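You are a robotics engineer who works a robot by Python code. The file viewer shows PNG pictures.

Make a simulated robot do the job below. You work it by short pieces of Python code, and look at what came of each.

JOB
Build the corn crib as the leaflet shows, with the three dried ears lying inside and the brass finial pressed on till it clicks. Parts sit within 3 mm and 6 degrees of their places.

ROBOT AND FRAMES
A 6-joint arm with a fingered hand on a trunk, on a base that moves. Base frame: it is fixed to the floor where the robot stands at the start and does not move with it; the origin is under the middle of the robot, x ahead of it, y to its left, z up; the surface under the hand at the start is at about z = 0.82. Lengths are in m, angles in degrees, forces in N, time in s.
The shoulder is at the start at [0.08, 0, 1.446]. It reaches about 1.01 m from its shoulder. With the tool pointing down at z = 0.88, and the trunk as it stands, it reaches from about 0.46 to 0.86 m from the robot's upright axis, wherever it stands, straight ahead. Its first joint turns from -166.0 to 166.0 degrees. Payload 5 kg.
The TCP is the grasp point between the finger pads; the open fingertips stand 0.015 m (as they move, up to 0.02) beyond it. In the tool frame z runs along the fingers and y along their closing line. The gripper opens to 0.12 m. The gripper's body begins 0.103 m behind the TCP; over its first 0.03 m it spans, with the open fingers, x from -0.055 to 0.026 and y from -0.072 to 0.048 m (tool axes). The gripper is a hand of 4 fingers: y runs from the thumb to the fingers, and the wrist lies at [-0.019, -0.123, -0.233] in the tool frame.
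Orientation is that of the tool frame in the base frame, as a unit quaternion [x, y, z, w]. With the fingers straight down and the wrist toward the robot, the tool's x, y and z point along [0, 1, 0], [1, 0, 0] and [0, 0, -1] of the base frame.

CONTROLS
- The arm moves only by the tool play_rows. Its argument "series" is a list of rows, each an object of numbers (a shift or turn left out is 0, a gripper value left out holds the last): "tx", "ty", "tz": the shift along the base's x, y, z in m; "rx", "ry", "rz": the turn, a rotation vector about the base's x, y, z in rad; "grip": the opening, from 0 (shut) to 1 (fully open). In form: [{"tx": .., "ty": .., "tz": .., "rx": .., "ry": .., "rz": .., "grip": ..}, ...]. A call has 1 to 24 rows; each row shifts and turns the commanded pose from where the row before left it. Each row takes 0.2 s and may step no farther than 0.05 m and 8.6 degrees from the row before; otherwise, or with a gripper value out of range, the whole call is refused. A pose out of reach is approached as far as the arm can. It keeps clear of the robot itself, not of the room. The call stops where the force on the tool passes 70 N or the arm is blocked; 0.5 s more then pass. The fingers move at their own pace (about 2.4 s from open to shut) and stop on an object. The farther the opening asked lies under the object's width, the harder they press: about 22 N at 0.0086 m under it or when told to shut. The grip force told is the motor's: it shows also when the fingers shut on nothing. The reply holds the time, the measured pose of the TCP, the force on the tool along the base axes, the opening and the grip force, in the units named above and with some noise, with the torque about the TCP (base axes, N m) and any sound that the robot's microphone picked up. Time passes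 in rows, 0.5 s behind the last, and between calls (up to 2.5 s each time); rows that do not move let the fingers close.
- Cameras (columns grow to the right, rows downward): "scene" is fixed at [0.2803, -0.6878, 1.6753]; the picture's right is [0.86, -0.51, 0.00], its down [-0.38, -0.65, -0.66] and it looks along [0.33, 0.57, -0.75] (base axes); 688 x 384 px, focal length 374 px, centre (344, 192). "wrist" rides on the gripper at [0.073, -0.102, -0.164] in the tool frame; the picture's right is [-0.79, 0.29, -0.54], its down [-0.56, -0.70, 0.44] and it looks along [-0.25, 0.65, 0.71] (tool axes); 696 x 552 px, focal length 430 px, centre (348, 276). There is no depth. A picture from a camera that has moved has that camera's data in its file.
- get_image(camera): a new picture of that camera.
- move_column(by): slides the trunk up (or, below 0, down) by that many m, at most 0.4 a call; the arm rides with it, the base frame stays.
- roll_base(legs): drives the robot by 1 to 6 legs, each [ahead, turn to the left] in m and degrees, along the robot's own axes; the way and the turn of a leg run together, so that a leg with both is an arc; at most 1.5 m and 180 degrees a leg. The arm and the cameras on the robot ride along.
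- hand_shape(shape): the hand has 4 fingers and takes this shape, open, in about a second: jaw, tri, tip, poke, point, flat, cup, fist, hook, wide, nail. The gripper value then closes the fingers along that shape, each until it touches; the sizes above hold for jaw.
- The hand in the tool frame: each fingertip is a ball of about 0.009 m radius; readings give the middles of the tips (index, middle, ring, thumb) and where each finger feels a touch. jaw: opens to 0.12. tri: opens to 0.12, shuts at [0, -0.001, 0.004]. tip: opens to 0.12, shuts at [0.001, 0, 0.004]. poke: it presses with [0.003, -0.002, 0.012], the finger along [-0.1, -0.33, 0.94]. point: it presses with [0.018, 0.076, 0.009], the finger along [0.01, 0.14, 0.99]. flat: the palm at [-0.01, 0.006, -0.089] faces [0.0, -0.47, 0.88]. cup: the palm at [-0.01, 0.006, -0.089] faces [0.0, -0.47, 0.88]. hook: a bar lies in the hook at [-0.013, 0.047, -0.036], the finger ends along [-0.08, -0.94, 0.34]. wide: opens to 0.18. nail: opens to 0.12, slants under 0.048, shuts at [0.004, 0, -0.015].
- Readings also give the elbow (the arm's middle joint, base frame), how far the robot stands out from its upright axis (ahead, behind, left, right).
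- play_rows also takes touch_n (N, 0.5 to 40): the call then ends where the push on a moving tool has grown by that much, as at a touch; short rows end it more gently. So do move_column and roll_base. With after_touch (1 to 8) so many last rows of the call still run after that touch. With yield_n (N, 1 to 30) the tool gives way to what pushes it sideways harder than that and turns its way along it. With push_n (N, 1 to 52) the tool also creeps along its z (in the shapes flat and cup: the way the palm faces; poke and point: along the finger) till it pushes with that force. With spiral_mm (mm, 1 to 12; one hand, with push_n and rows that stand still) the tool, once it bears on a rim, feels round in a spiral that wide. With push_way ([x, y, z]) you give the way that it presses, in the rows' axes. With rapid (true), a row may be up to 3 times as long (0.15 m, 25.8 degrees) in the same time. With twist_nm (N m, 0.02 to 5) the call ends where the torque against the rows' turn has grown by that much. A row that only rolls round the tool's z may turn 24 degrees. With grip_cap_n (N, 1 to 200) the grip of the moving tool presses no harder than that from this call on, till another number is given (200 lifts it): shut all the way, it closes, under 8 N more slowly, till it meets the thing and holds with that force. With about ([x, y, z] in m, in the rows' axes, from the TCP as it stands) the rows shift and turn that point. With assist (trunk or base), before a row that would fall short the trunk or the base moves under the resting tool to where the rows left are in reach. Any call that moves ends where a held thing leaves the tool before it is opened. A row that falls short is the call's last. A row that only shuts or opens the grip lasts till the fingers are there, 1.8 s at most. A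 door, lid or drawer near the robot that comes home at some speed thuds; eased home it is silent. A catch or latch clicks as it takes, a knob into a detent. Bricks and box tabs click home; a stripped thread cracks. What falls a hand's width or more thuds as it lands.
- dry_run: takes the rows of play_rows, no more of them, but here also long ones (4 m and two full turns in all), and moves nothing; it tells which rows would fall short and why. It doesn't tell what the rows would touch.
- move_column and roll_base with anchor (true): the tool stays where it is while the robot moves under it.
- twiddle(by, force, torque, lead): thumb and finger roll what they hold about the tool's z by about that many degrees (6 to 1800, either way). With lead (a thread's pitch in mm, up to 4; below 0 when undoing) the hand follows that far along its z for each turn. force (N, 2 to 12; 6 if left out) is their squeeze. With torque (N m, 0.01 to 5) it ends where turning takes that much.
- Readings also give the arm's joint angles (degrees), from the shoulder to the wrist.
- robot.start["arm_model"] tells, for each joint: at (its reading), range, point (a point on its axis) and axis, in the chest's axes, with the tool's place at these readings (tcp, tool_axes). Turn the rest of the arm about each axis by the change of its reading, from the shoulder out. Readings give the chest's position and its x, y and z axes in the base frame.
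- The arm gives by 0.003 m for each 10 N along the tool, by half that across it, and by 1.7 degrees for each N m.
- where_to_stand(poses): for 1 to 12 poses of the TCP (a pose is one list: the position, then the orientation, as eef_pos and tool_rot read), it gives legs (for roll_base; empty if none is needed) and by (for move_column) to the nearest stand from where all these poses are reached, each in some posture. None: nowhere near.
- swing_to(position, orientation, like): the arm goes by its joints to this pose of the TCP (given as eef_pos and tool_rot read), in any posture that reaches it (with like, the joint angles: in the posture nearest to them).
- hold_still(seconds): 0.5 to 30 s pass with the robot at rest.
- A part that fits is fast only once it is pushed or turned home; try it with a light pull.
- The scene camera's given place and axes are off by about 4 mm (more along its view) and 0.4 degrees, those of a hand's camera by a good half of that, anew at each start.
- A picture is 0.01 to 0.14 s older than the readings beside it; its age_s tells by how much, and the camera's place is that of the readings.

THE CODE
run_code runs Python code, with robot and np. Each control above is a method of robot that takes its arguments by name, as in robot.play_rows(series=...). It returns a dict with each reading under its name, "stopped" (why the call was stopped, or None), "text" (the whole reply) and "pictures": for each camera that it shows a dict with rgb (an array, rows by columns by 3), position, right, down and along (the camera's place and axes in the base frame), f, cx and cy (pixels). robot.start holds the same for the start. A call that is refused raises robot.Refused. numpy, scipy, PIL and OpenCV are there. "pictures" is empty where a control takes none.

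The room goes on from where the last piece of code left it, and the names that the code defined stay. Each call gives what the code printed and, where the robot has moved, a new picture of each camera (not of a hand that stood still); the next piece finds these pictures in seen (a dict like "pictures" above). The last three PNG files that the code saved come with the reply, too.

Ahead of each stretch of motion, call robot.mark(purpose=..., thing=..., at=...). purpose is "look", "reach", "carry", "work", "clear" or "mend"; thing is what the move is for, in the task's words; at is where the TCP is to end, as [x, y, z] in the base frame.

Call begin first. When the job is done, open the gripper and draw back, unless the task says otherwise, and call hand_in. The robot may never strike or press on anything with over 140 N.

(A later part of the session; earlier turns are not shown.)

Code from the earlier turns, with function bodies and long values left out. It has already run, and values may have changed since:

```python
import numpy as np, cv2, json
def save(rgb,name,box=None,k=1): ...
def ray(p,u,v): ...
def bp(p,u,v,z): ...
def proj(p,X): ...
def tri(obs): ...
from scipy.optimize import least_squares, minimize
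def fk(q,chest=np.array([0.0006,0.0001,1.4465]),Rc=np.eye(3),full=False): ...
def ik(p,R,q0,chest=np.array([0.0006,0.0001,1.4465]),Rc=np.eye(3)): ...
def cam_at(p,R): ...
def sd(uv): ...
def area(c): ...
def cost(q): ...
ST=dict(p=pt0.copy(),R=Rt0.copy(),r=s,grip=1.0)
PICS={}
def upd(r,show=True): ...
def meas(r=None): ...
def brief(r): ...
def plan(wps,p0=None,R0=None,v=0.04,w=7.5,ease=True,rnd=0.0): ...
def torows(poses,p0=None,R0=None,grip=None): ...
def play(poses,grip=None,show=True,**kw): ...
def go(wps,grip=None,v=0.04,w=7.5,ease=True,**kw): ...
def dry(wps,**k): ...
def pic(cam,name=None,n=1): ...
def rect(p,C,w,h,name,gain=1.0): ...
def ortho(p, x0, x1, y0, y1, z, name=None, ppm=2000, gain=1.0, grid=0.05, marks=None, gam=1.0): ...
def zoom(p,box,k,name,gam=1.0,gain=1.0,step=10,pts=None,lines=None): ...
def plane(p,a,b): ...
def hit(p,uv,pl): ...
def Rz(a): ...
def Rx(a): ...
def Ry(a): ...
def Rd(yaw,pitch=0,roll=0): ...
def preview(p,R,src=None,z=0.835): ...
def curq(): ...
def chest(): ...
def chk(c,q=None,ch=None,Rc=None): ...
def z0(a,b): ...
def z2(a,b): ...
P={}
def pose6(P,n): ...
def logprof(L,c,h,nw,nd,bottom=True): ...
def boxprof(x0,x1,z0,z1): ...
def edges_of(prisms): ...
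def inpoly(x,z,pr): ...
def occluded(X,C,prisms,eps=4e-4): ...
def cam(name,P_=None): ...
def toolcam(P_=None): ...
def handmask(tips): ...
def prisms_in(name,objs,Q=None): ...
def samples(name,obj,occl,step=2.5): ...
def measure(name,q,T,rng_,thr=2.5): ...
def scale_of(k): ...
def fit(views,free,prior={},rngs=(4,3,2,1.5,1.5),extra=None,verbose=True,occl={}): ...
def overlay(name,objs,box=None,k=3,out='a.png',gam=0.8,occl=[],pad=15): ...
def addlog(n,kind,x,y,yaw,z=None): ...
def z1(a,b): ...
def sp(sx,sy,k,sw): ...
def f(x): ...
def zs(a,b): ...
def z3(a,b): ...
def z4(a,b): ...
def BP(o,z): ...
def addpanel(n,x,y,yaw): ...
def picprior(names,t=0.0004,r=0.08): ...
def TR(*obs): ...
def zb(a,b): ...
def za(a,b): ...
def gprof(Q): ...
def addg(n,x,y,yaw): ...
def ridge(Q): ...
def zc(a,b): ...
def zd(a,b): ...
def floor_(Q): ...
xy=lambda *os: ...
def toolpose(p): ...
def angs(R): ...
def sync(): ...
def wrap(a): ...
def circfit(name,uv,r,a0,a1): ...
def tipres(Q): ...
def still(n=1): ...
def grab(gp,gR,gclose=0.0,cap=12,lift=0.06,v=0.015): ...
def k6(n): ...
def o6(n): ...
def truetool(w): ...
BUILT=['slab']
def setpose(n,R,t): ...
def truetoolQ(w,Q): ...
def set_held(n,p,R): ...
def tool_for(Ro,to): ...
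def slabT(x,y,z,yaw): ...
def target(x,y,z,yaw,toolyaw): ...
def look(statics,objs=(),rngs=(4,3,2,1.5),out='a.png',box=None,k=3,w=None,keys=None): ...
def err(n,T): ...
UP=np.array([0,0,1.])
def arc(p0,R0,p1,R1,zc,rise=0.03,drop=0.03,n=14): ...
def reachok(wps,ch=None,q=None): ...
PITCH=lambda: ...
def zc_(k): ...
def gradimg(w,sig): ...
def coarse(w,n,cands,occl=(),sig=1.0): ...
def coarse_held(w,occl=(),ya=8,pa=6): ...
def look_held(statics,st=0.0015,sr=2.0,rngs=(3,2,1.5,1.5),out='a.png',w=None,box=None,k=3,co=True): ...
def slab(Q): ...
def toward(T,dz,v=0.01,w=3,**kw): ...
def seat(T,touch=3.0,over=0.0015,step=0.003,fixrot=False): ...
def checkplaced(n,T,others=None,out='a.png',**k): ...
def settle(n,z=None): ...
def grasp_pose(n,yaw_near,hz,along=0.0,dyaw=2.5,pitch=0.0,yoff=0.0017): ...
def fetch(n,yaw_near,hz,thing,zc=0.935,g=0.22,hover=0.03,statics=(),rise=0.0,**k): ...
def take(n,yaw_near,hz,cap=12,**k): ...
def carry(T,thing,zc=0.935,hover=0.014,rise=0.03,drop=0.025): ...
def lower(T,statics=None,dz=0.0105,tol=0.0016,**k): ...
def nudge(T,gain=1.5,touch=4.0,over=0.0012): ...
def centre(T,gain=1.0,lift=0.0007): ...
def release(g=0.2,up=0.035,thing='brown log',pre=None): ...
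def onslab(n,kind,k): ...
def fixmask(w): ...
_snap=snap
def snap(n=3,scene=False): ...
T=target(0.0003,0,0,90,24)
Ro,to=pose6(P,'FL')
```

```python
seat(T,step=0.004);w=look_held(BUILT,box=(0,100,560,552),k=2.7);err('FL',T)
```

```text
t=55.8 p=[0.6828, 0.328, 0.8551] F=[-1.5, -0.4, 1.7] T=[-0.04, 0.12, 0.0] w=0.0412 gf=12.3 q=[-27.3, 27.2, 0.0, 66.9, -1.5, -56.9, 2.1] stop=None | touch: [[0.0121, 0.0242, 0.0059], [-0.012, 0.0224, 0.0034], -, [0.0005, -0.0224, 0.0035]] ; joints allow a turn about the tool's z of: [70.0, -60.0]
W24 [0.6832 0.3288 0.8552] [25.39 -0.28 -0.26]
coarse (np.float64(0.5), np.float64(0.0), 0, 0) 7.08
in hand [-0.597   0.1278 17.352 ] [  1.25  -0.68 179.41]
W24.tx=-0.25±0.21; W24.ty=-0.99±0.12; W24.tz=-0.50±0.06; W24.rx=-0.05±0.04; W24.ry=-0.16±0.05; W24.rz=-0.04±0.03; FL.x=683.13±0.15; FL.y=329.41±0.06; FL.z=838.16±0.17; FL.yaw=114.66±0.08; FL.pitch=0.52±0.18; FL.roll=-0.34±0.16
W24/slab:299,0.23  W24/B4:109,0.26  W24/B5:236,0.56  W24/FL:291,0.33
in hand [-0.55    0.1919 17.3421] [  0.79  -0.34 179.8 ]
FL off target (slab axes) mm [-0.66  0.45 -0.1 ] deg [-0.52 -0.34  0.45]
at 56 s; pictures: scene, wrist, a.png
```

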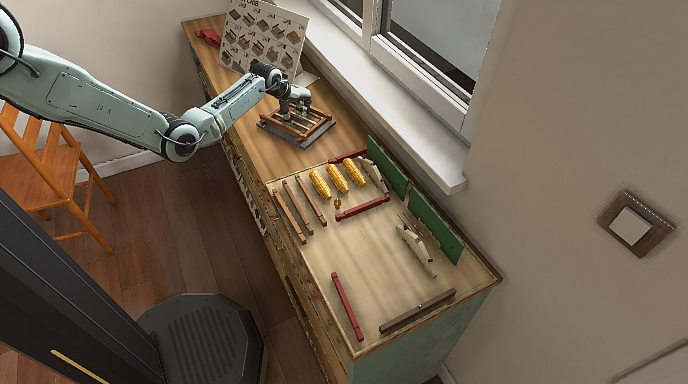

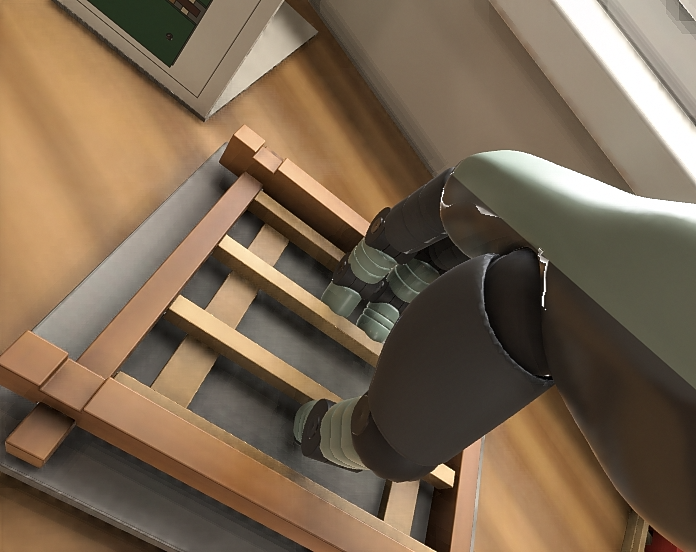

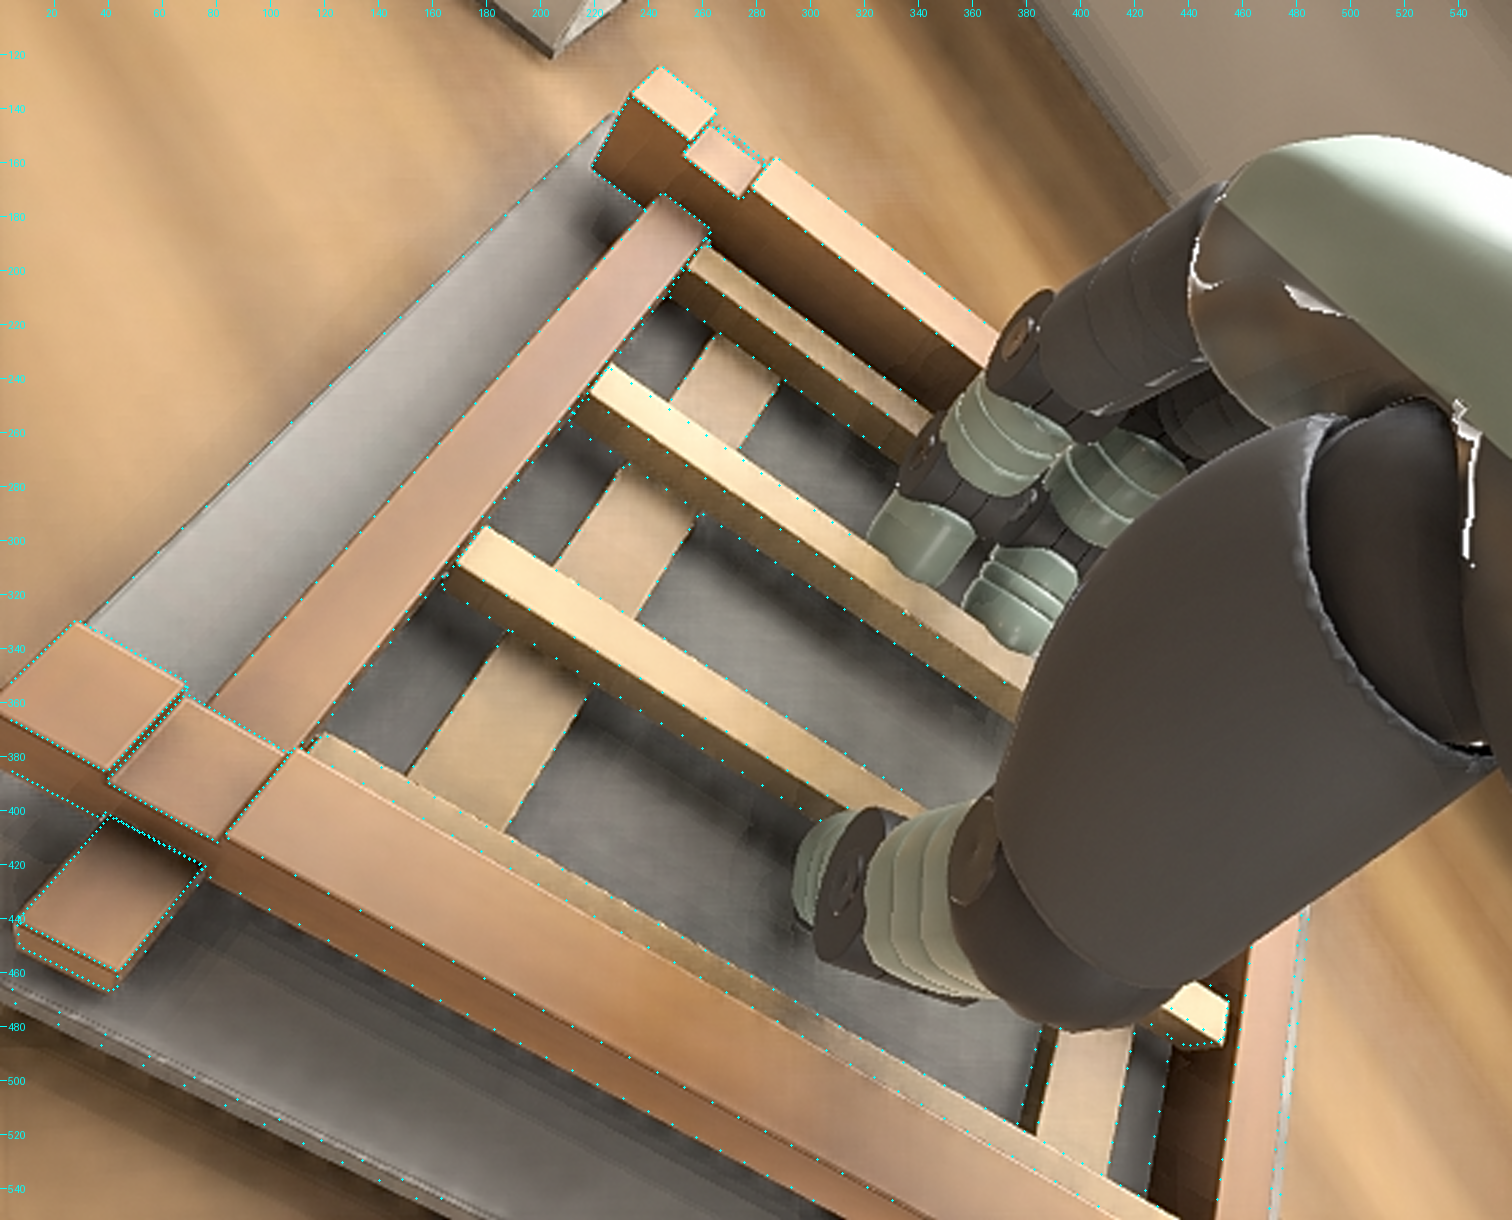

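```python
release(g=0.46,up=0.05,thing='slatted floor');w=checkplaced('FL',T,box=(0,100,560,552));settle('FL',P['slab.z'])
def freelog(n,kind):
    addlog(n,kind,P[n+'.x'],P[n+'.y'],P[n+'.yaw'])
freelog('B5','B');freelog('B4','B');P['B5.z']=P['B4.z']=P['slab.z']+zc_(0)
PP=picprior(['W17',w],0.0008,0.15)
fit({'W17':['slab','B4','B5'],w:['slab','B4','B5','FL']},o6('B4')+o6('B5')+list(PP),PP,rngs=(3,2,1.5))
err('B5',slabT(-P['cR'],0,zc_(0),90));err('B4',slabT(P['cR'],0,zc_(0),90))
overlay(w,BUILT,box=(0,150,560,552),k=2.7,out='b.png')
```

```text
t=58.2 p=[0.6821, 0.3279, 0.9037] F=[0.5, 0.5, -0.6] T=[-0.02, 0.03, 0.02] w=0.0556 gf=0.0 q=[-27.3, 27.3, 0.0, 74.9, -1.4, -64.8, 1.9] stop=None | joints allow a turn about the tool's z of: [80.0, -70.0]
W25 [0.6828 0.3288 0.9038] [25.42 -0.45 -0.28]
W25.tx=-0.59±0.31; W25.ty=-0.58±0.19; W25.tz=0.07±0.09; W25.rx=0.09±0.04; W25.ry=0.04±0.07; W25.rz=0.00±0.04; FL.x=683.94±0.14; FL.y=330.35±0.07; FL.z=838.08±0.22; FL.yaw=114.34±0.07; FL.pitch=0.05±0.19; FL.roll=0.01±0.15
W25/slab:276,0.34  W25/B4:102,0.20  W25/B5:205,0.46  W25/FL:389,0.35
FL off target (slab axes) mm [ 0.47  0.97 -0.18] deg [-0.05  0.01  0.12]
B4.x=746.44±0.78; B4.y=357.10±0.50; B4.z=847.92±0.85; B4.yaw=114.12±0.53; B4.pitch=0.04±0.50; B4.roll=0.92±0.47; B5.x=621.42±0.07; B5.y=301.48±0.06; B5.z=848.30±0.16; B5.yaw=114.24±0.05; B5.pitch=-0.09±0.11; B5.roll=0.94±0.16; W17.tx=-0.43±0.39; W17.ty=-0.59±0.27; W17.tz=-0.06±0.14; W17.rx=0.18±0.06; W17.ry=-0.06±0.08; W17.rz=0.00±0.04; W25.tx=0.11±0.33; W25.ty=-0.57±0.23; W25.tz=-0.11±0.11; W25.rx=0.11±0.05; W25.ry=-0.08±0.07; W25.rz=0.05±0.04
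W17/slab:354,0.16  W17/B4:106,0.05  W17/B5:214,0.19  W25/slab:270,0.31  W25/B4:104,0.10  W25/B5:206,0.34  W25/FL:387,0.35
B5 off target (slab axes) mm [-0.06  0.3  -0.15] deg [0.09 0.94 0.02]
B4 off target (slab axes) mm [ 0.7  -0.27 -0.53] deg [-0.03  0.92 -0.1 ]
at 58 s; pictures: scene, wrist, a.png, b.png
```

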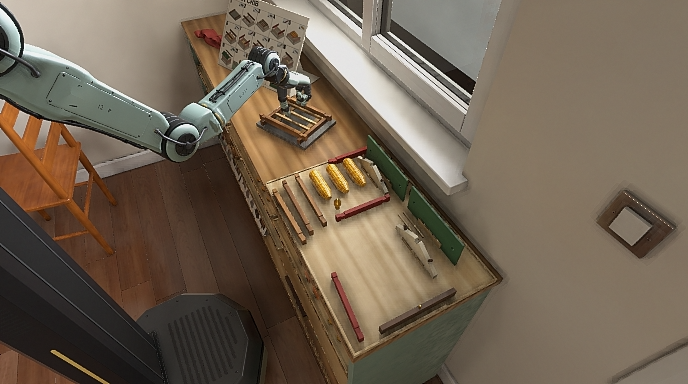

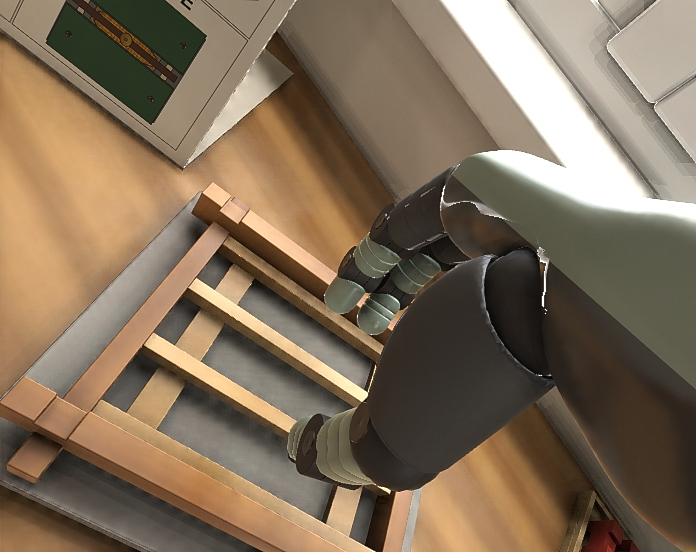

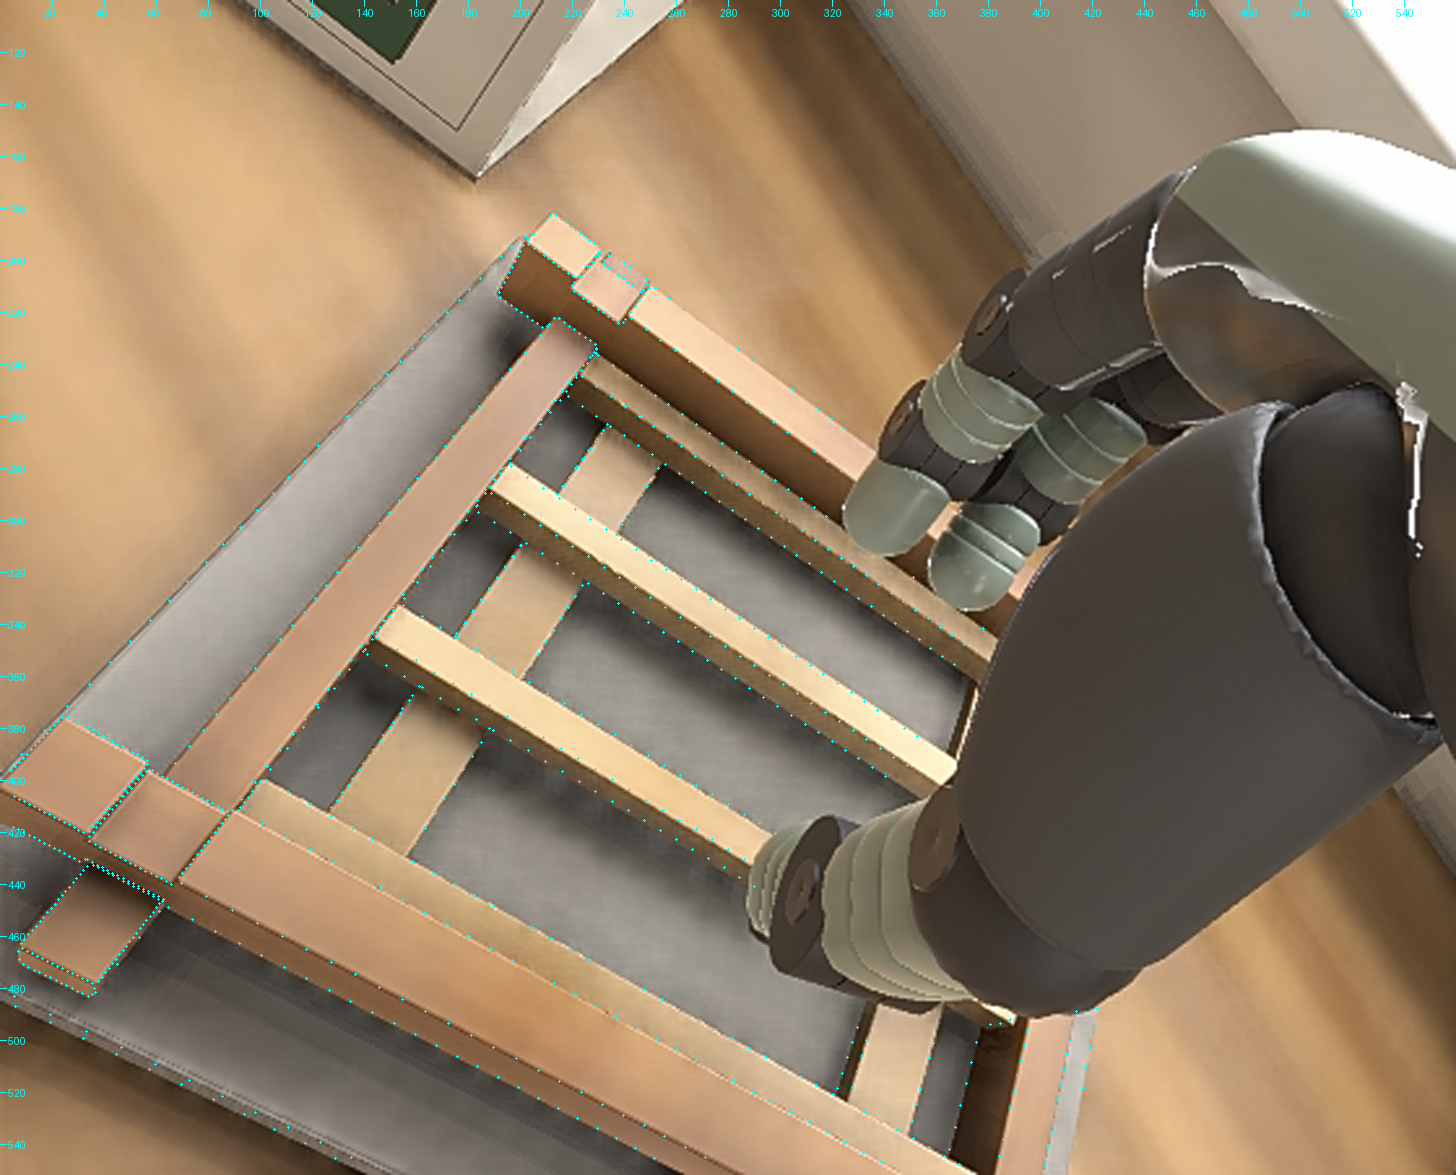

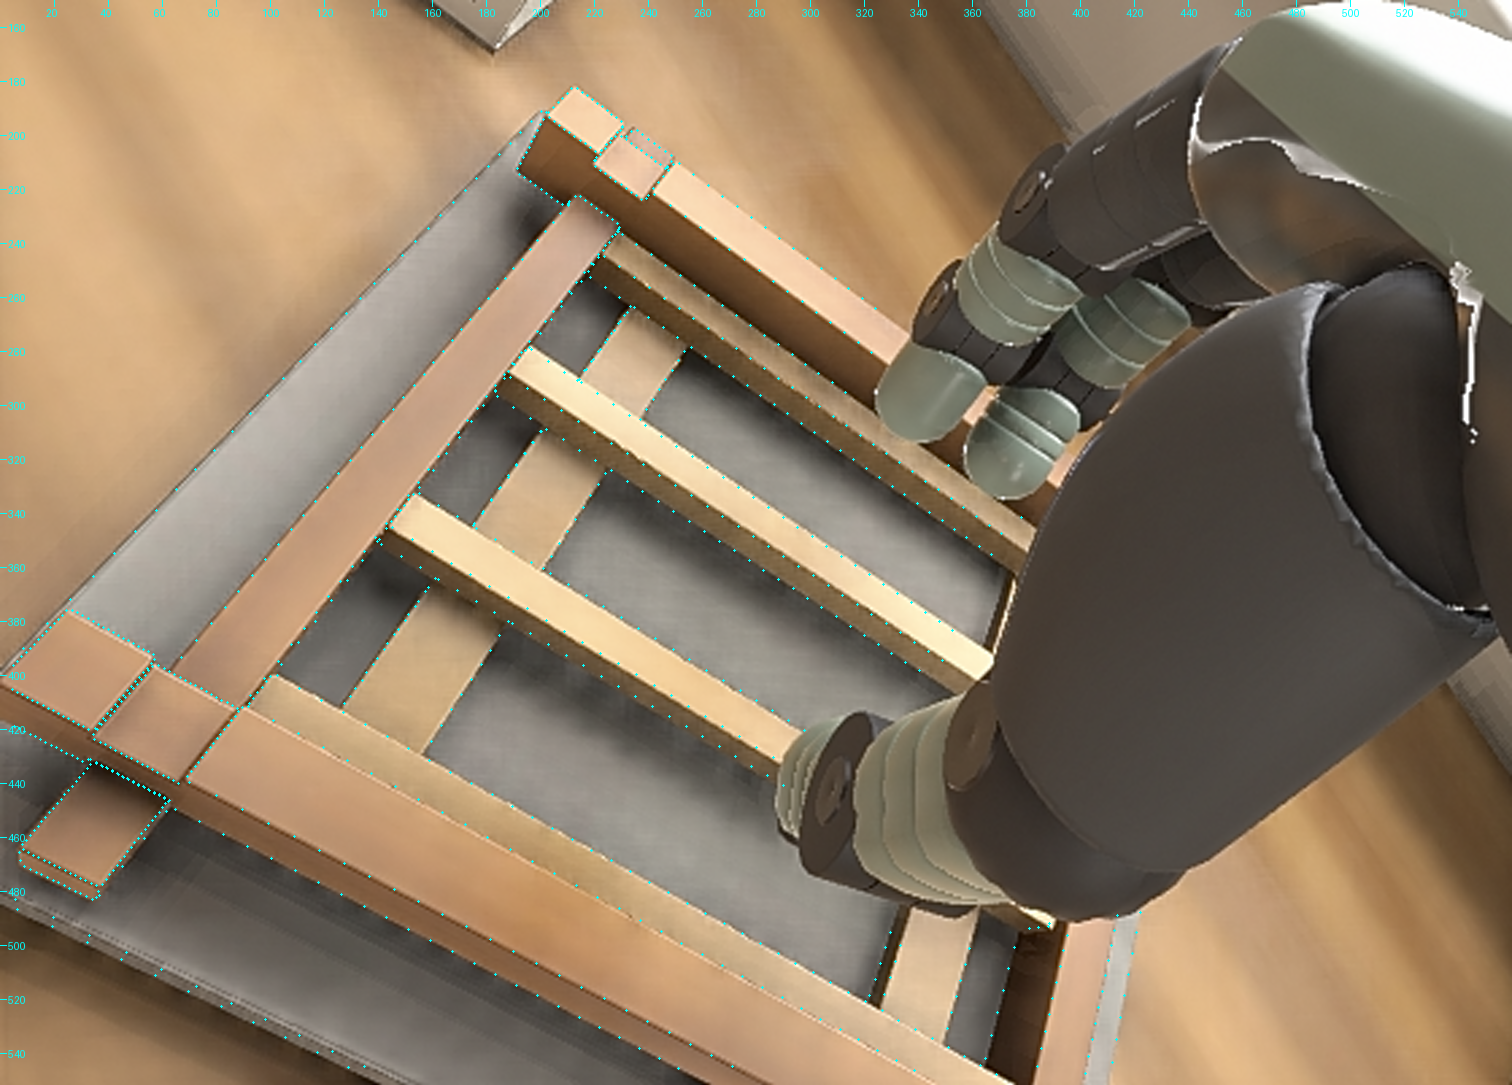

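```python
for n in('B4','B5'): settle(n,P['slab.z']+zc_(0))
P['B4.x'],P['B4.y'],P['B4.yaw']=0.74635,0.3569,114.25;P['B5.x']+=0.0001
Rs,ts=pose6(P,'slab')
L_=ts+Rs@[0,P['cB'],0];R_=ts+Rs@[0,-P['cB'],0];F_=ts+Rs@[P['cR'],0,0]
tests={'redL lo':((*L_[:2],0.88),Rd(-63)),'redL hi':((*L_[:2],1.0),Rd(-63)),'redR lo':((*R_[:2],0.88),Rd(-63)),'redR hi':((*R_[:2],1.0),Rd(-63)),'R1':((0.679,-0.13,0.846),Rd(-90)),'R1 hi':((0.679,-0.13,0.94),Rd(-90)),'R3':((0.765,0.078,0.846),Rd(-90)),'R3hi':((0.765,0.078,0.94),Rd(-90)),'B1':((0.48,-0.047,0.846),Rd(2)),'B1hi':((0.48,-0.047,0.95),Rd(2)),'R2':((0.486,-0.36,0.846),Rd(-6)),'RG':((0.625,-0.457,0.847),Rd(-90)),'R4':((0.85,-0.03,0.846),Rd(0,-20)),'far':((*F_[:2],0.92),Rd(27))}
print(Rd(0,-20)[:,2])
for dx in(0,0.06,0.1):
  for dz in(0,-0.06,-0.12):
    o=[]
    for k,(p,R) in tests.items():
        yaw=angs(R)[0];q0=np.array([-np.degrees(np.arctan2(p[1],p[0])),30,70,-35 if yaw<-40 else 0,-80,90 if yaw<-40 else 0])
        q,e=ik(np.array(p),R,q0,np.array([dx,0,1.4465+dz]));o.append(f"{k}:{q[2]:.0f}/{q[4]:.0f}"+('!%.0f'%(e*1000) if e>0.001 else ''))
    print(dx,dz,' '.join(o))
print(bp(cam('S1'),263,340,0.13),bp(cam('S1'),256,318,0.13),bp(cam('S1'),268,360,0.13),ST['r']['stands out'])
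```

```text
[ 0.342   0.     -0.9397]
0 0 redL lo:12/-82!25 redL hi:31/-101 redR lo:26/-83 redR hi:55/-103 R1:60/-90 R1 hi:75/-102 R3:12/-79!28 R3hi:23/-93 B1:116/-67 B1hi:130/-86 R2:89/-75 RG:44/-66 R4:47/-23 far:56/-59
0 -0.06 redL lo:12/-88!7 redL hi:42/-110 redR lo:45/-95 redR hi:61/-109 R1:70/-98 R1 hi:82/-109 R3:12/-85!7 R3hi:41/-104 B1:125/-78 B1hi:137/-97 R2:97/-83 RG:57/-75 R4:62/-35 far:64/-68
0 -0.12 redL lo:31/-101 redL hi:46/-115!3 redR lo:55/-103 redR hi:65/-115 R1:78/-105 R1 hi:86/-115 R3:33/-99 R3hi:49/-111 B1:132/-89 B1hi:142/-110 R2:104/-92 RG:66/-84 R4:72/-45 far:70/-76
0.06 0 redL lo:23/-92 redL hi:54/-113 redR lo:54/-96 redR hi:72/-111 R1:76/-95 R1 hi:89/-107 R3:35/-92 R3hi:57/-107 B1:122/-66 B1hi:137/-85 R2:95/-79 RG:62/-71 R4:66/-30 far:72/-66
0.06 -0.06 redL lo:44/-104 redL hi:54/-115!21 redR lo:64/-104 redR hi:76/-115!9 R1:85/-103 R1 hi:95/-113 R3:51/-103 R3hi:65/-114 B1:131/-77 B1hi:145/-97 R2:103/-88 RG:72/-79 R4:78/-41 far:80/-75
0.06 -0.12 redL lo:54/-113 redL hi:42/-115!48 redR lo:72/-111 redR hi:78/-115!38 R1:92/-110 R1 hi:100/-115!24 R3:61/-111 R3hi:66/-115!30 B1:139/-88 B1hi:147/-111!21 R2:110/-96 RG:80/-87 R4:86/-50 far:85/-83
0.1 0 redL lo:42/-101 redL hi:60/-115!14 redR lo:65/-101 redR hi:80/-115 R1:85/-97 R1 hi:98/-109 R3:53/-99 R3hi:69/-112 B1:126/-65 B1hi:141/-84 R2:98/-82 RG:71/-72 R4:76/-34 far:81/-69
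0.1 -0.06 redL lo:55/-110 redL hi:58/-115!48 redR lo:74/-108 redR hi:84/-115!32 R1:94/-105 R1 hi:104/-115!4 R3:64/-108 R3hi:74/-115!22 B1:135/-75 B1hi:147/-96!13 R2:107/-90 RG:80/-81 R4:86/-44 far:88/-78
0.1 -0.12 redL lo:60/-115!14 redL hi:25/-115!74 redR lo:80/-115 redR hi:88/-115!61 R1:100/-112 R1 hi:109/-115!35 R3:72/-115!3 R3hi:78/-115!55 B1:144/-87 B1hi:147/-112!48 R2:113/-99 RG:88/-89 R4:95/-53 far:93/-87
[ 0.2874 -0.0411  0.13  ] [0.2969 0.0606 0.13  ] [ 0.2747 -0.1243  0.13  ] [0.764, 0.296, 0.379, 0.338]
at 58 s; pictures: none, as the robot has not moved
```

```python
tc=toolcam()
def onx(u,v,x): o,d=ray(tc,u,v);return ((o+d*(x-o[0])/d[0])*1000).round(1)
print('closed 12: DIP',onx(331.7,294,0.0195),'PIP',onx(368.3,247.7,0.019),'thIP',onx(324,388.3,0.0095),'thMCP',onx(363.3,388.3,0.0105))
print('open 54: DIP',onx(905/2.6,100+420/2.6,0.0205),'PIP',onx(990/2.6,100+320/2.6,0.0195),'thIP',onx(803/2.6,100+890/2.6,0.0095),'thMCP',onx(938/2.6,100+855/2.6,0.0105))
for nm,x,pts_ in(('thumb base silhouettes',0.0,[(385,440),(410,449),(440,433),(549,378),(370,370),(385,325),(420,283),(490,250)]),('index back',0.009,[(310,329),(322,297),(340,275),(357,257),(381,222),(448,173),(470,153),(500,150),(600,188)])):
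    print(nm,[onx(u,v,x).tolist() for u,v in pts_])
# pegs of the gable
Rg,tg=pose6(P,'G2')
print('peg tip',(TR(('W18',448/3,200+105/3),('W19',60+292/3,120+203/3),('W11',198.5,53),z4(957,369))[0]-tg)@Rg)
for nm,uv in dict(a=('W18',383/3,200+168/3),b=('W18',436/3,200+188/3),c=('W18',422/3,200+96/3),d=('W18',476/3,200+115/3)).items():
    print(nm,(hit(cam(uv[0]),uv[1:],(Rg[:,1],tg))-tg)@Rg)
zoom(PICS['W5'],(50,85,100,135),16,'a.png',gam=0.6,step=5);zoom(PICS['W19'],(0,160,200,380),6,'b.png');zoom(PICS['W12'],(20,0,240,160),6,'c.png')
```

```text
closed 12: DIP [19.5 26.9 -3.9] PIP [ 19.   45.8 -26.3] thIP [  9.5 -24.  -13.6] thMCP [ 10.5 -34.7 -48.4]
open 54: DIP [ 20.5  45.4 -10.4] PIP [ 19.5  60.6 -31.1] thIP [  9.5 -48.  -18.3] thMCP [ 10.5 -50.5 -54.5]
thumb base silhouettes [[0.0, -48.5, -52.4], [0.0, -53.6, -66.1], [0.0, -51.0, -77.7], [0.0, -44.4, -110.9], [0.0, -14.7, -29.2], [0.0, 8.2, -30.3], [0.0, 22.5, -49.4], [0.0, 15.1, -88.3]]
index back [[9.0, 31.5, 39.6], [9.0, 59.5, 44.2], [9.0, 69.4, 28.4], [9.0, 74.5, 12.0], [9.0, 95.0, -3.9], [9.0, 82.2, -63.7], [9.0, 83.3, -77.9], [9.0, 61.4, -97.1], [9.0, -2.3, -132.6]]
peg tip [0.0603 0.0007 0.043 ]
a [ 0.0363 -0.      0.0619]
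b [ 0.0803 -0.     -0.0132]
c [0.0417 0.     0.0711]
d [ 0.0877 -0.      0.0027]
at 58 s; pictures: a.png, b.png, c.png
```

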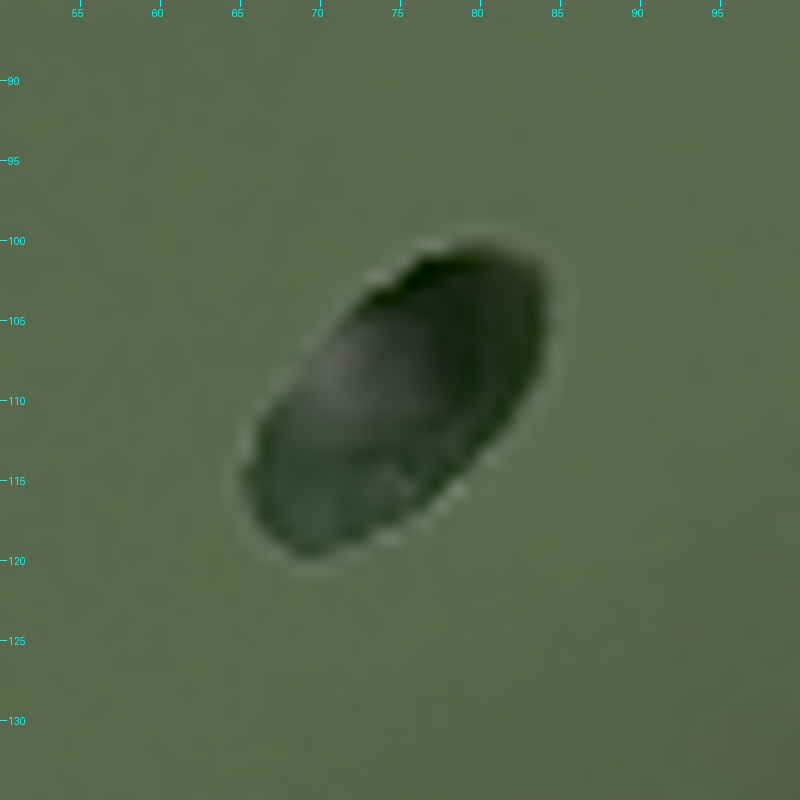

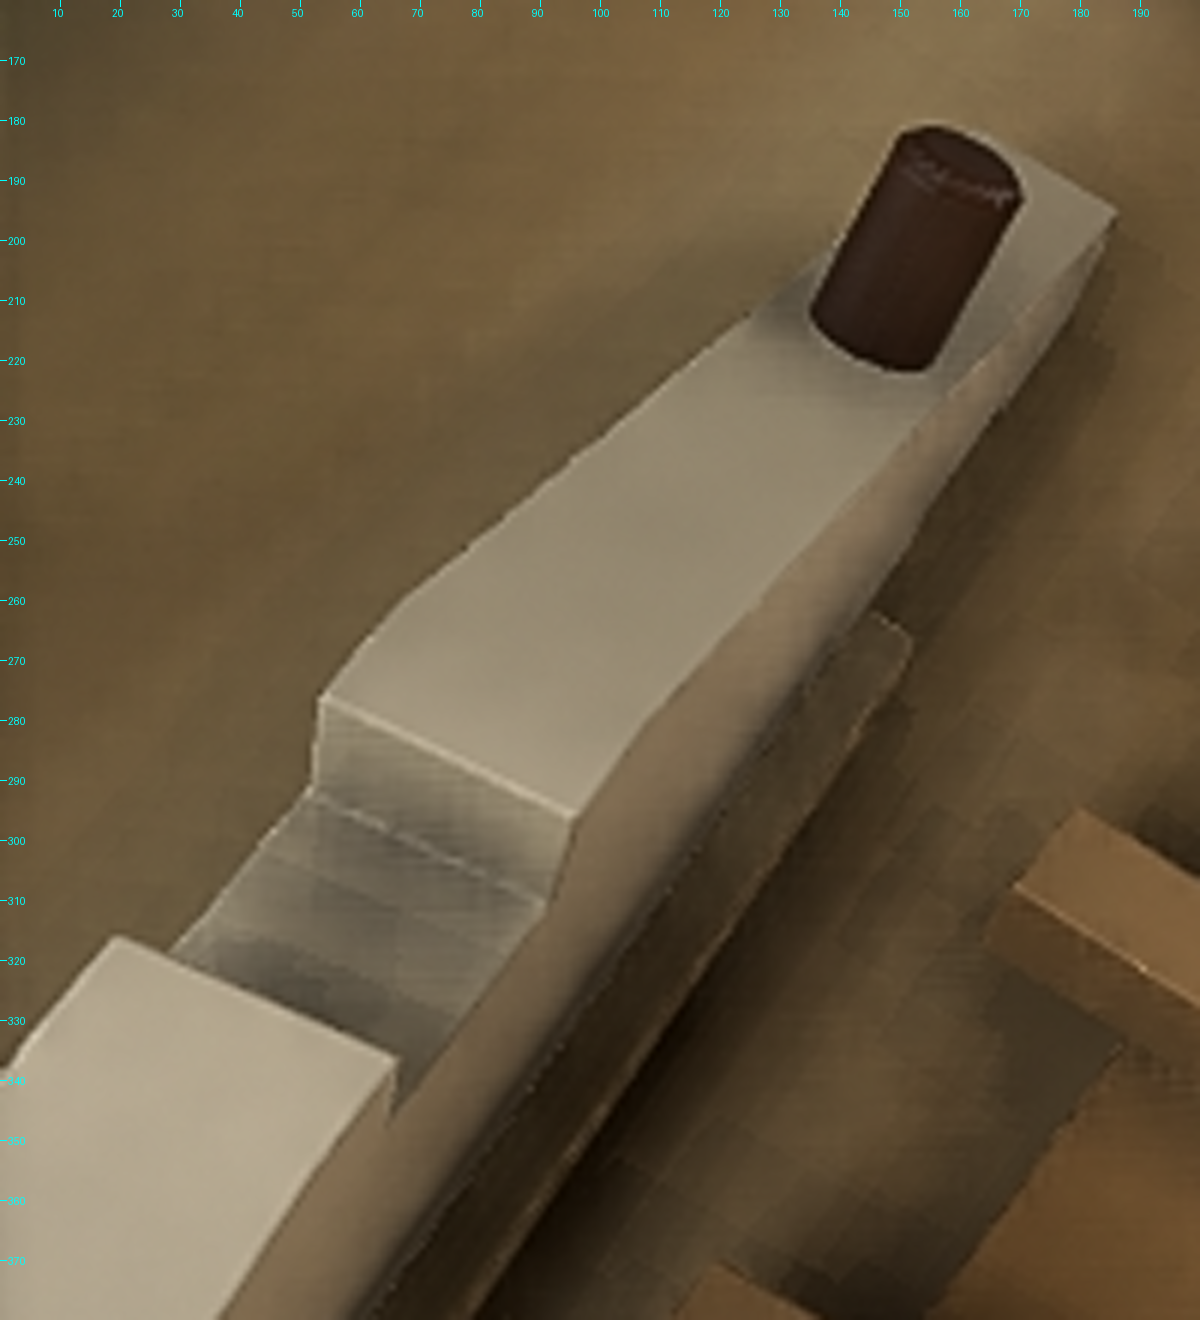

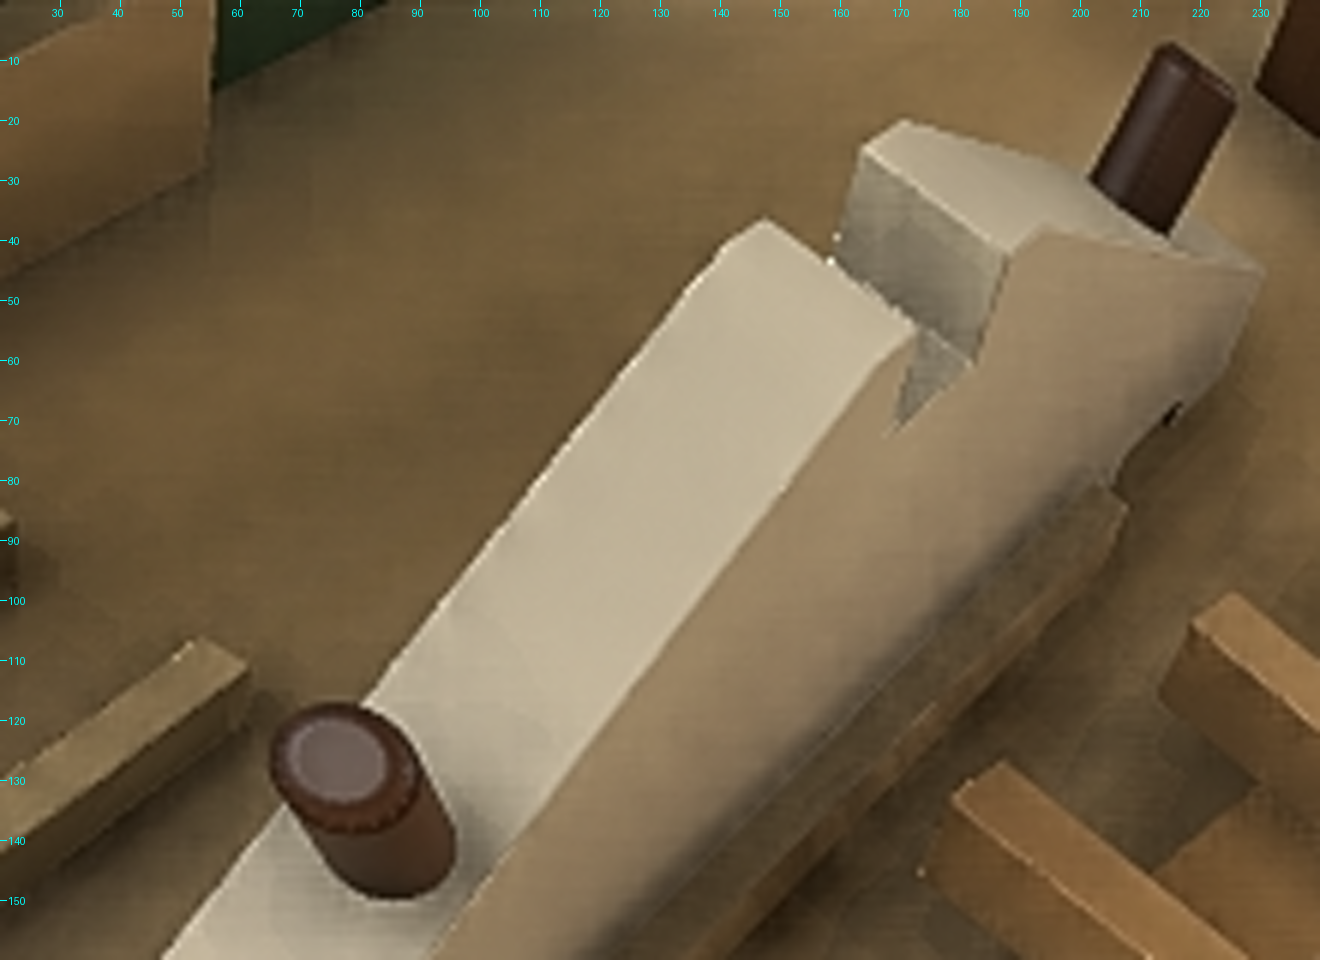

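```python
P['gzt']=0.053;P['gnz']=0.043
def gprof(Q):
    L=Q['gL']/2;e=Q['gE'];tn=np.tan(np.radians(Q['g.ang']));n=Q['gnw']/2;a,b=Q['cR']-Q['nw']/2,Q['cR']+Q['nw']/2;nd=Q['nd'];zt=Q['gzt'];xf=L-(zt-e)/tn
    return np.array([(L,e),(xf,zt),(n,zt),(n,Q['gnz']),(-n,Q['gnz']),(-n,zt),(-xf,zt),(-L,e),(-L,0),(-b,0),(-b,nd),(-a,nd),(-a,0),(a,0),(a,nd),(b,nd),(b,0),(L,0)])
fit({v:['G2'] for v in('W4','W5','W11','W12','W18','W19')},['gzt','gnz','gnw','gE','g.ang','gL','gw']+xy('G2'),rngs=(4,3,2,1.5))
Rg,tg=pose6(P,'G2')
def cylsil(c,A,B,r):
    ax=(B-A)/np.linalg.norm(B-A);n=np.cross(ax,c['position']-A);n/=np.linalg.norm(n)
    return [proj(c,X+s_*r*n) for X in(A,B) for s_ in(-1,1)]
obs={'W19':[(812/6,160+315/6),(935/6,160+362/6),(897/6,160+140/6),(1022/6,160+195/6)],'W12':[None,None,(20+1160/6,48/6),(20+1238/6,98/6)],'W18':[(383/3,200+168/3),(436/3,200+188/3),(422/3,200+96/3),(476/3,200+115/3)]}
def pegAB(x,L,s_=1):
    a=np.radians(P['g.ang']);A=np.array([s_*x,0,P['gE']+(P['gL']/2-x)*np.tan(a)]);return A,A+L*np.array([s_*np.sin(a),0,np.cos(a)])
def f(v):
    A,B=pegAB(v[0],v[1]);o=[]
    for n,ob in obs.items():
        S=cylsil(cam(n),Rg@A+tg,Rg@B+tg,v[2])
        for i in(0,2):
            if ob[i] is None: continue
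            pr=sorted(S[i:i+2],key=lambda u:u[0]);o+=list(pr[0]-ob[i])+list(pr[1]-ob[i+1])
    A,B=pegAB(v[0],v[1],-1);o+=list(proj(cam('W12'),Rg@B+tg)-[20+337/6,760/6])
    return o
r=least_squares(f,[0.053,0.014,0.004],x_scale=0.001);print(r.x*1000,r.fun.round(1));PEG=r.x
R,t=pose6(P,'P2');hp=np.array([(hit(cam('W5'),(50+a/16,85+b/16),(R[:,1],t-R[:,1]*P['pT']/2))-t)@R for a,b in[(485,245),(545,280),(540,360),(470,465),(315,557),(247,510),(255,430),(360,300)]])[:,[0,2]]
c_=least_squares(lambda c:np.linalg.norm(hp-c[:2],axis=1)-c[2],[-0.085,0.046,0.005]);print('hole',c_.x*1000,c_.fun*1000)
print({k:round(P[k],4) for k in('gzt','gnz','gnw','gE','g.ang','gL','gw','rh')})
overlay('W12',['G2'],box=(0,0,240,230),k=5)
```

```text
gzt=53.78±0.08; gnz=43.91±0.13; gnw=12.84±0.07; gE=13.58±0.09; g.ang=28.11±0.07; gL=176.10±0.10; gw=11.74±0.02; G2.x=723.52±0.02; G2.y=-318.92±0.04; G2.yaw=-92.99±0.02
W4/G2:188,0.14  W5/G2:222,0.15  W11/G2:270,0.16  W12/G2:289,0.18  W18/G2:262,0.21  W19/G2:272,0.18
[53.8553 13.4036  3.6986] [-0.1 -0.8 -1.2  0.6  0.6 -0.6 -0.6  0.4  0.1 -0.6 -0.3  0.7  0.3 -0.7 -0.   0.5  0.5 -1.3  0.   0.8  1.1  0.7]
hole [-85.0992  45.7758   5.3558] [-0.0323  0.0928  0.0754 -0.1371  0.0216 -0.002   0.1046 -0.1231]
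{'gzt': 0.0538, 'gnz': 0.0439, 'gnw': 0.0128, 'gE': 0.0136, 'g.ang': 28.109, 'gL': 0.1761, 'gw': 0.0117, 'rh': 0.0234}
at 58 s; pictures: a.png
```

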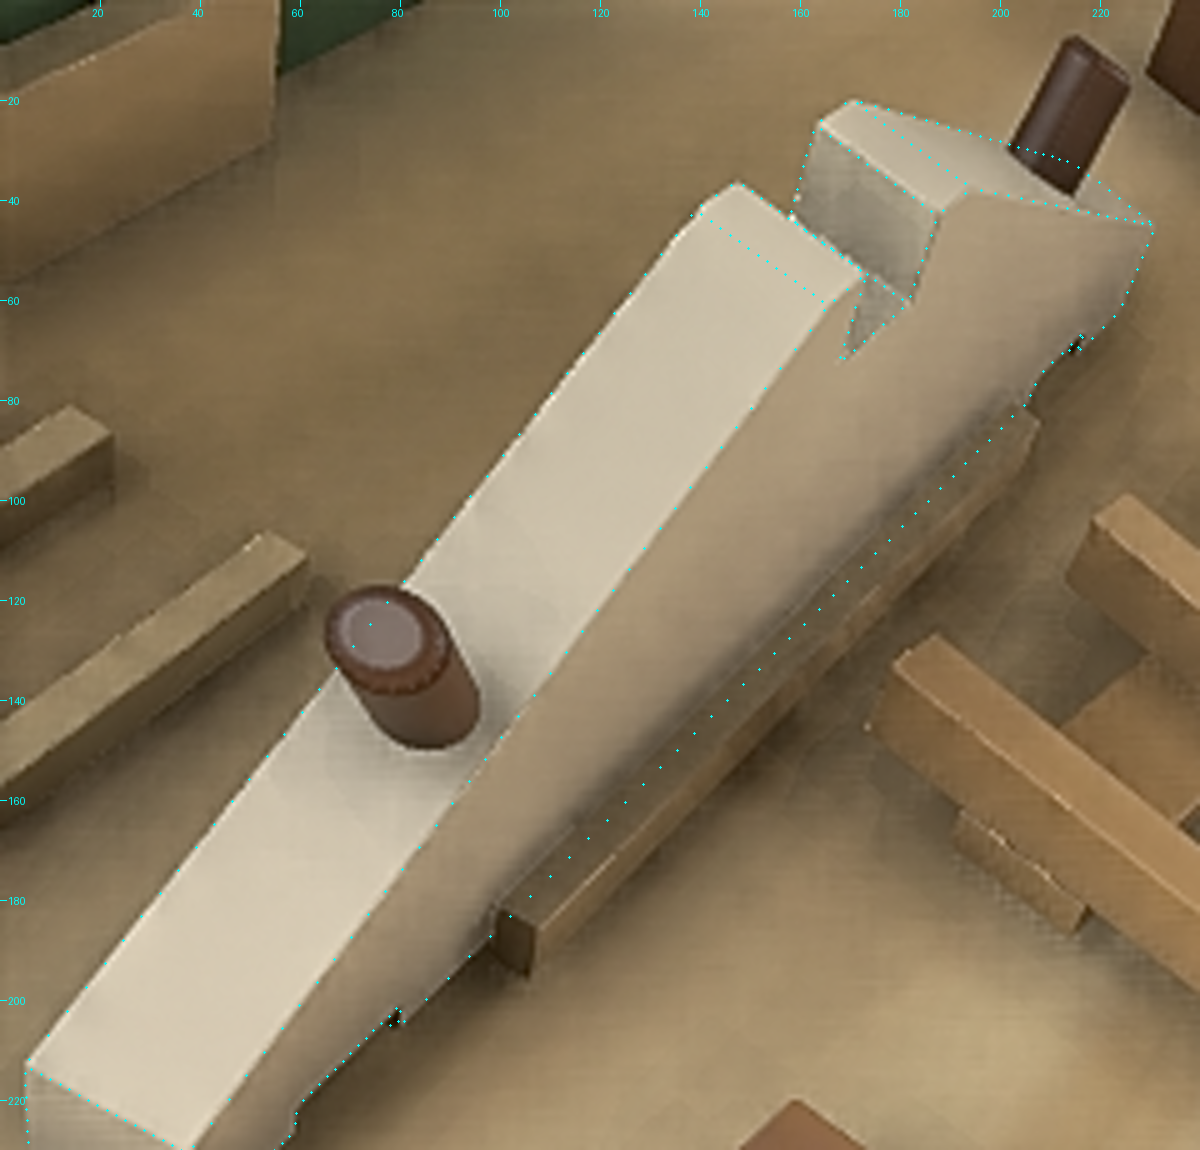

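```python
TY=-2.97;Rt_=Rz(TY)
def tf(X): return np.asarray(X)@Rt_          # tray-aligned coordinates (u toward wall, v left)
print({n:tf(pose6(P,n)[1])[:2].round(4).tolist() for n in('P1','P2','R4','B6','G1','G2','R3','B1','B2','B3','RG')})
def line_uz(obs):
    A=[];b=[]
    for n,u,v in obs:
        o,d=ray(cam(n),u,v);o,d=tf(o),tf(d);nn=np.array([d[2],-d[0]]);nn/=np.linalg.norm(nn);A.append(nn);b.append(nn@o[[0,2]])
    x=np.linalg.lstsq(np.array(A),np.array(b),rcond=None)[0];return x,((np.array(A)@x-b)*1000).round(1)
zoom(PICS['W3'],(0,0,420,330),3.6,'a.png',gam=0.8,step=20);zoom(PICS['S1'],(400,140,510,300),8,'b.png',gam=0.8);zoom(PICS['W10'],(200,0,696,260),3,'c.png',step=20)
```

```text
{'P1': [0.8083, -0.0107], 'P2': [0.8081, -0.2544], 'R4': [0.8502, 0.0137], 'B6': [0.8434, -0.2091], 'G1': [0.7751, 0.0117], 'G2': [0.7391, -0.281], 'R3': [0.7646, 0.1174], 'B1': [0.4816, -0.0225], 'B2': [0.5157, -0.0031], 'B3': [0.5606, 0.0061], 'RG': [0.6481, -0.4245]}
at 58 s; pictures: a.png, b.png, c.png
```

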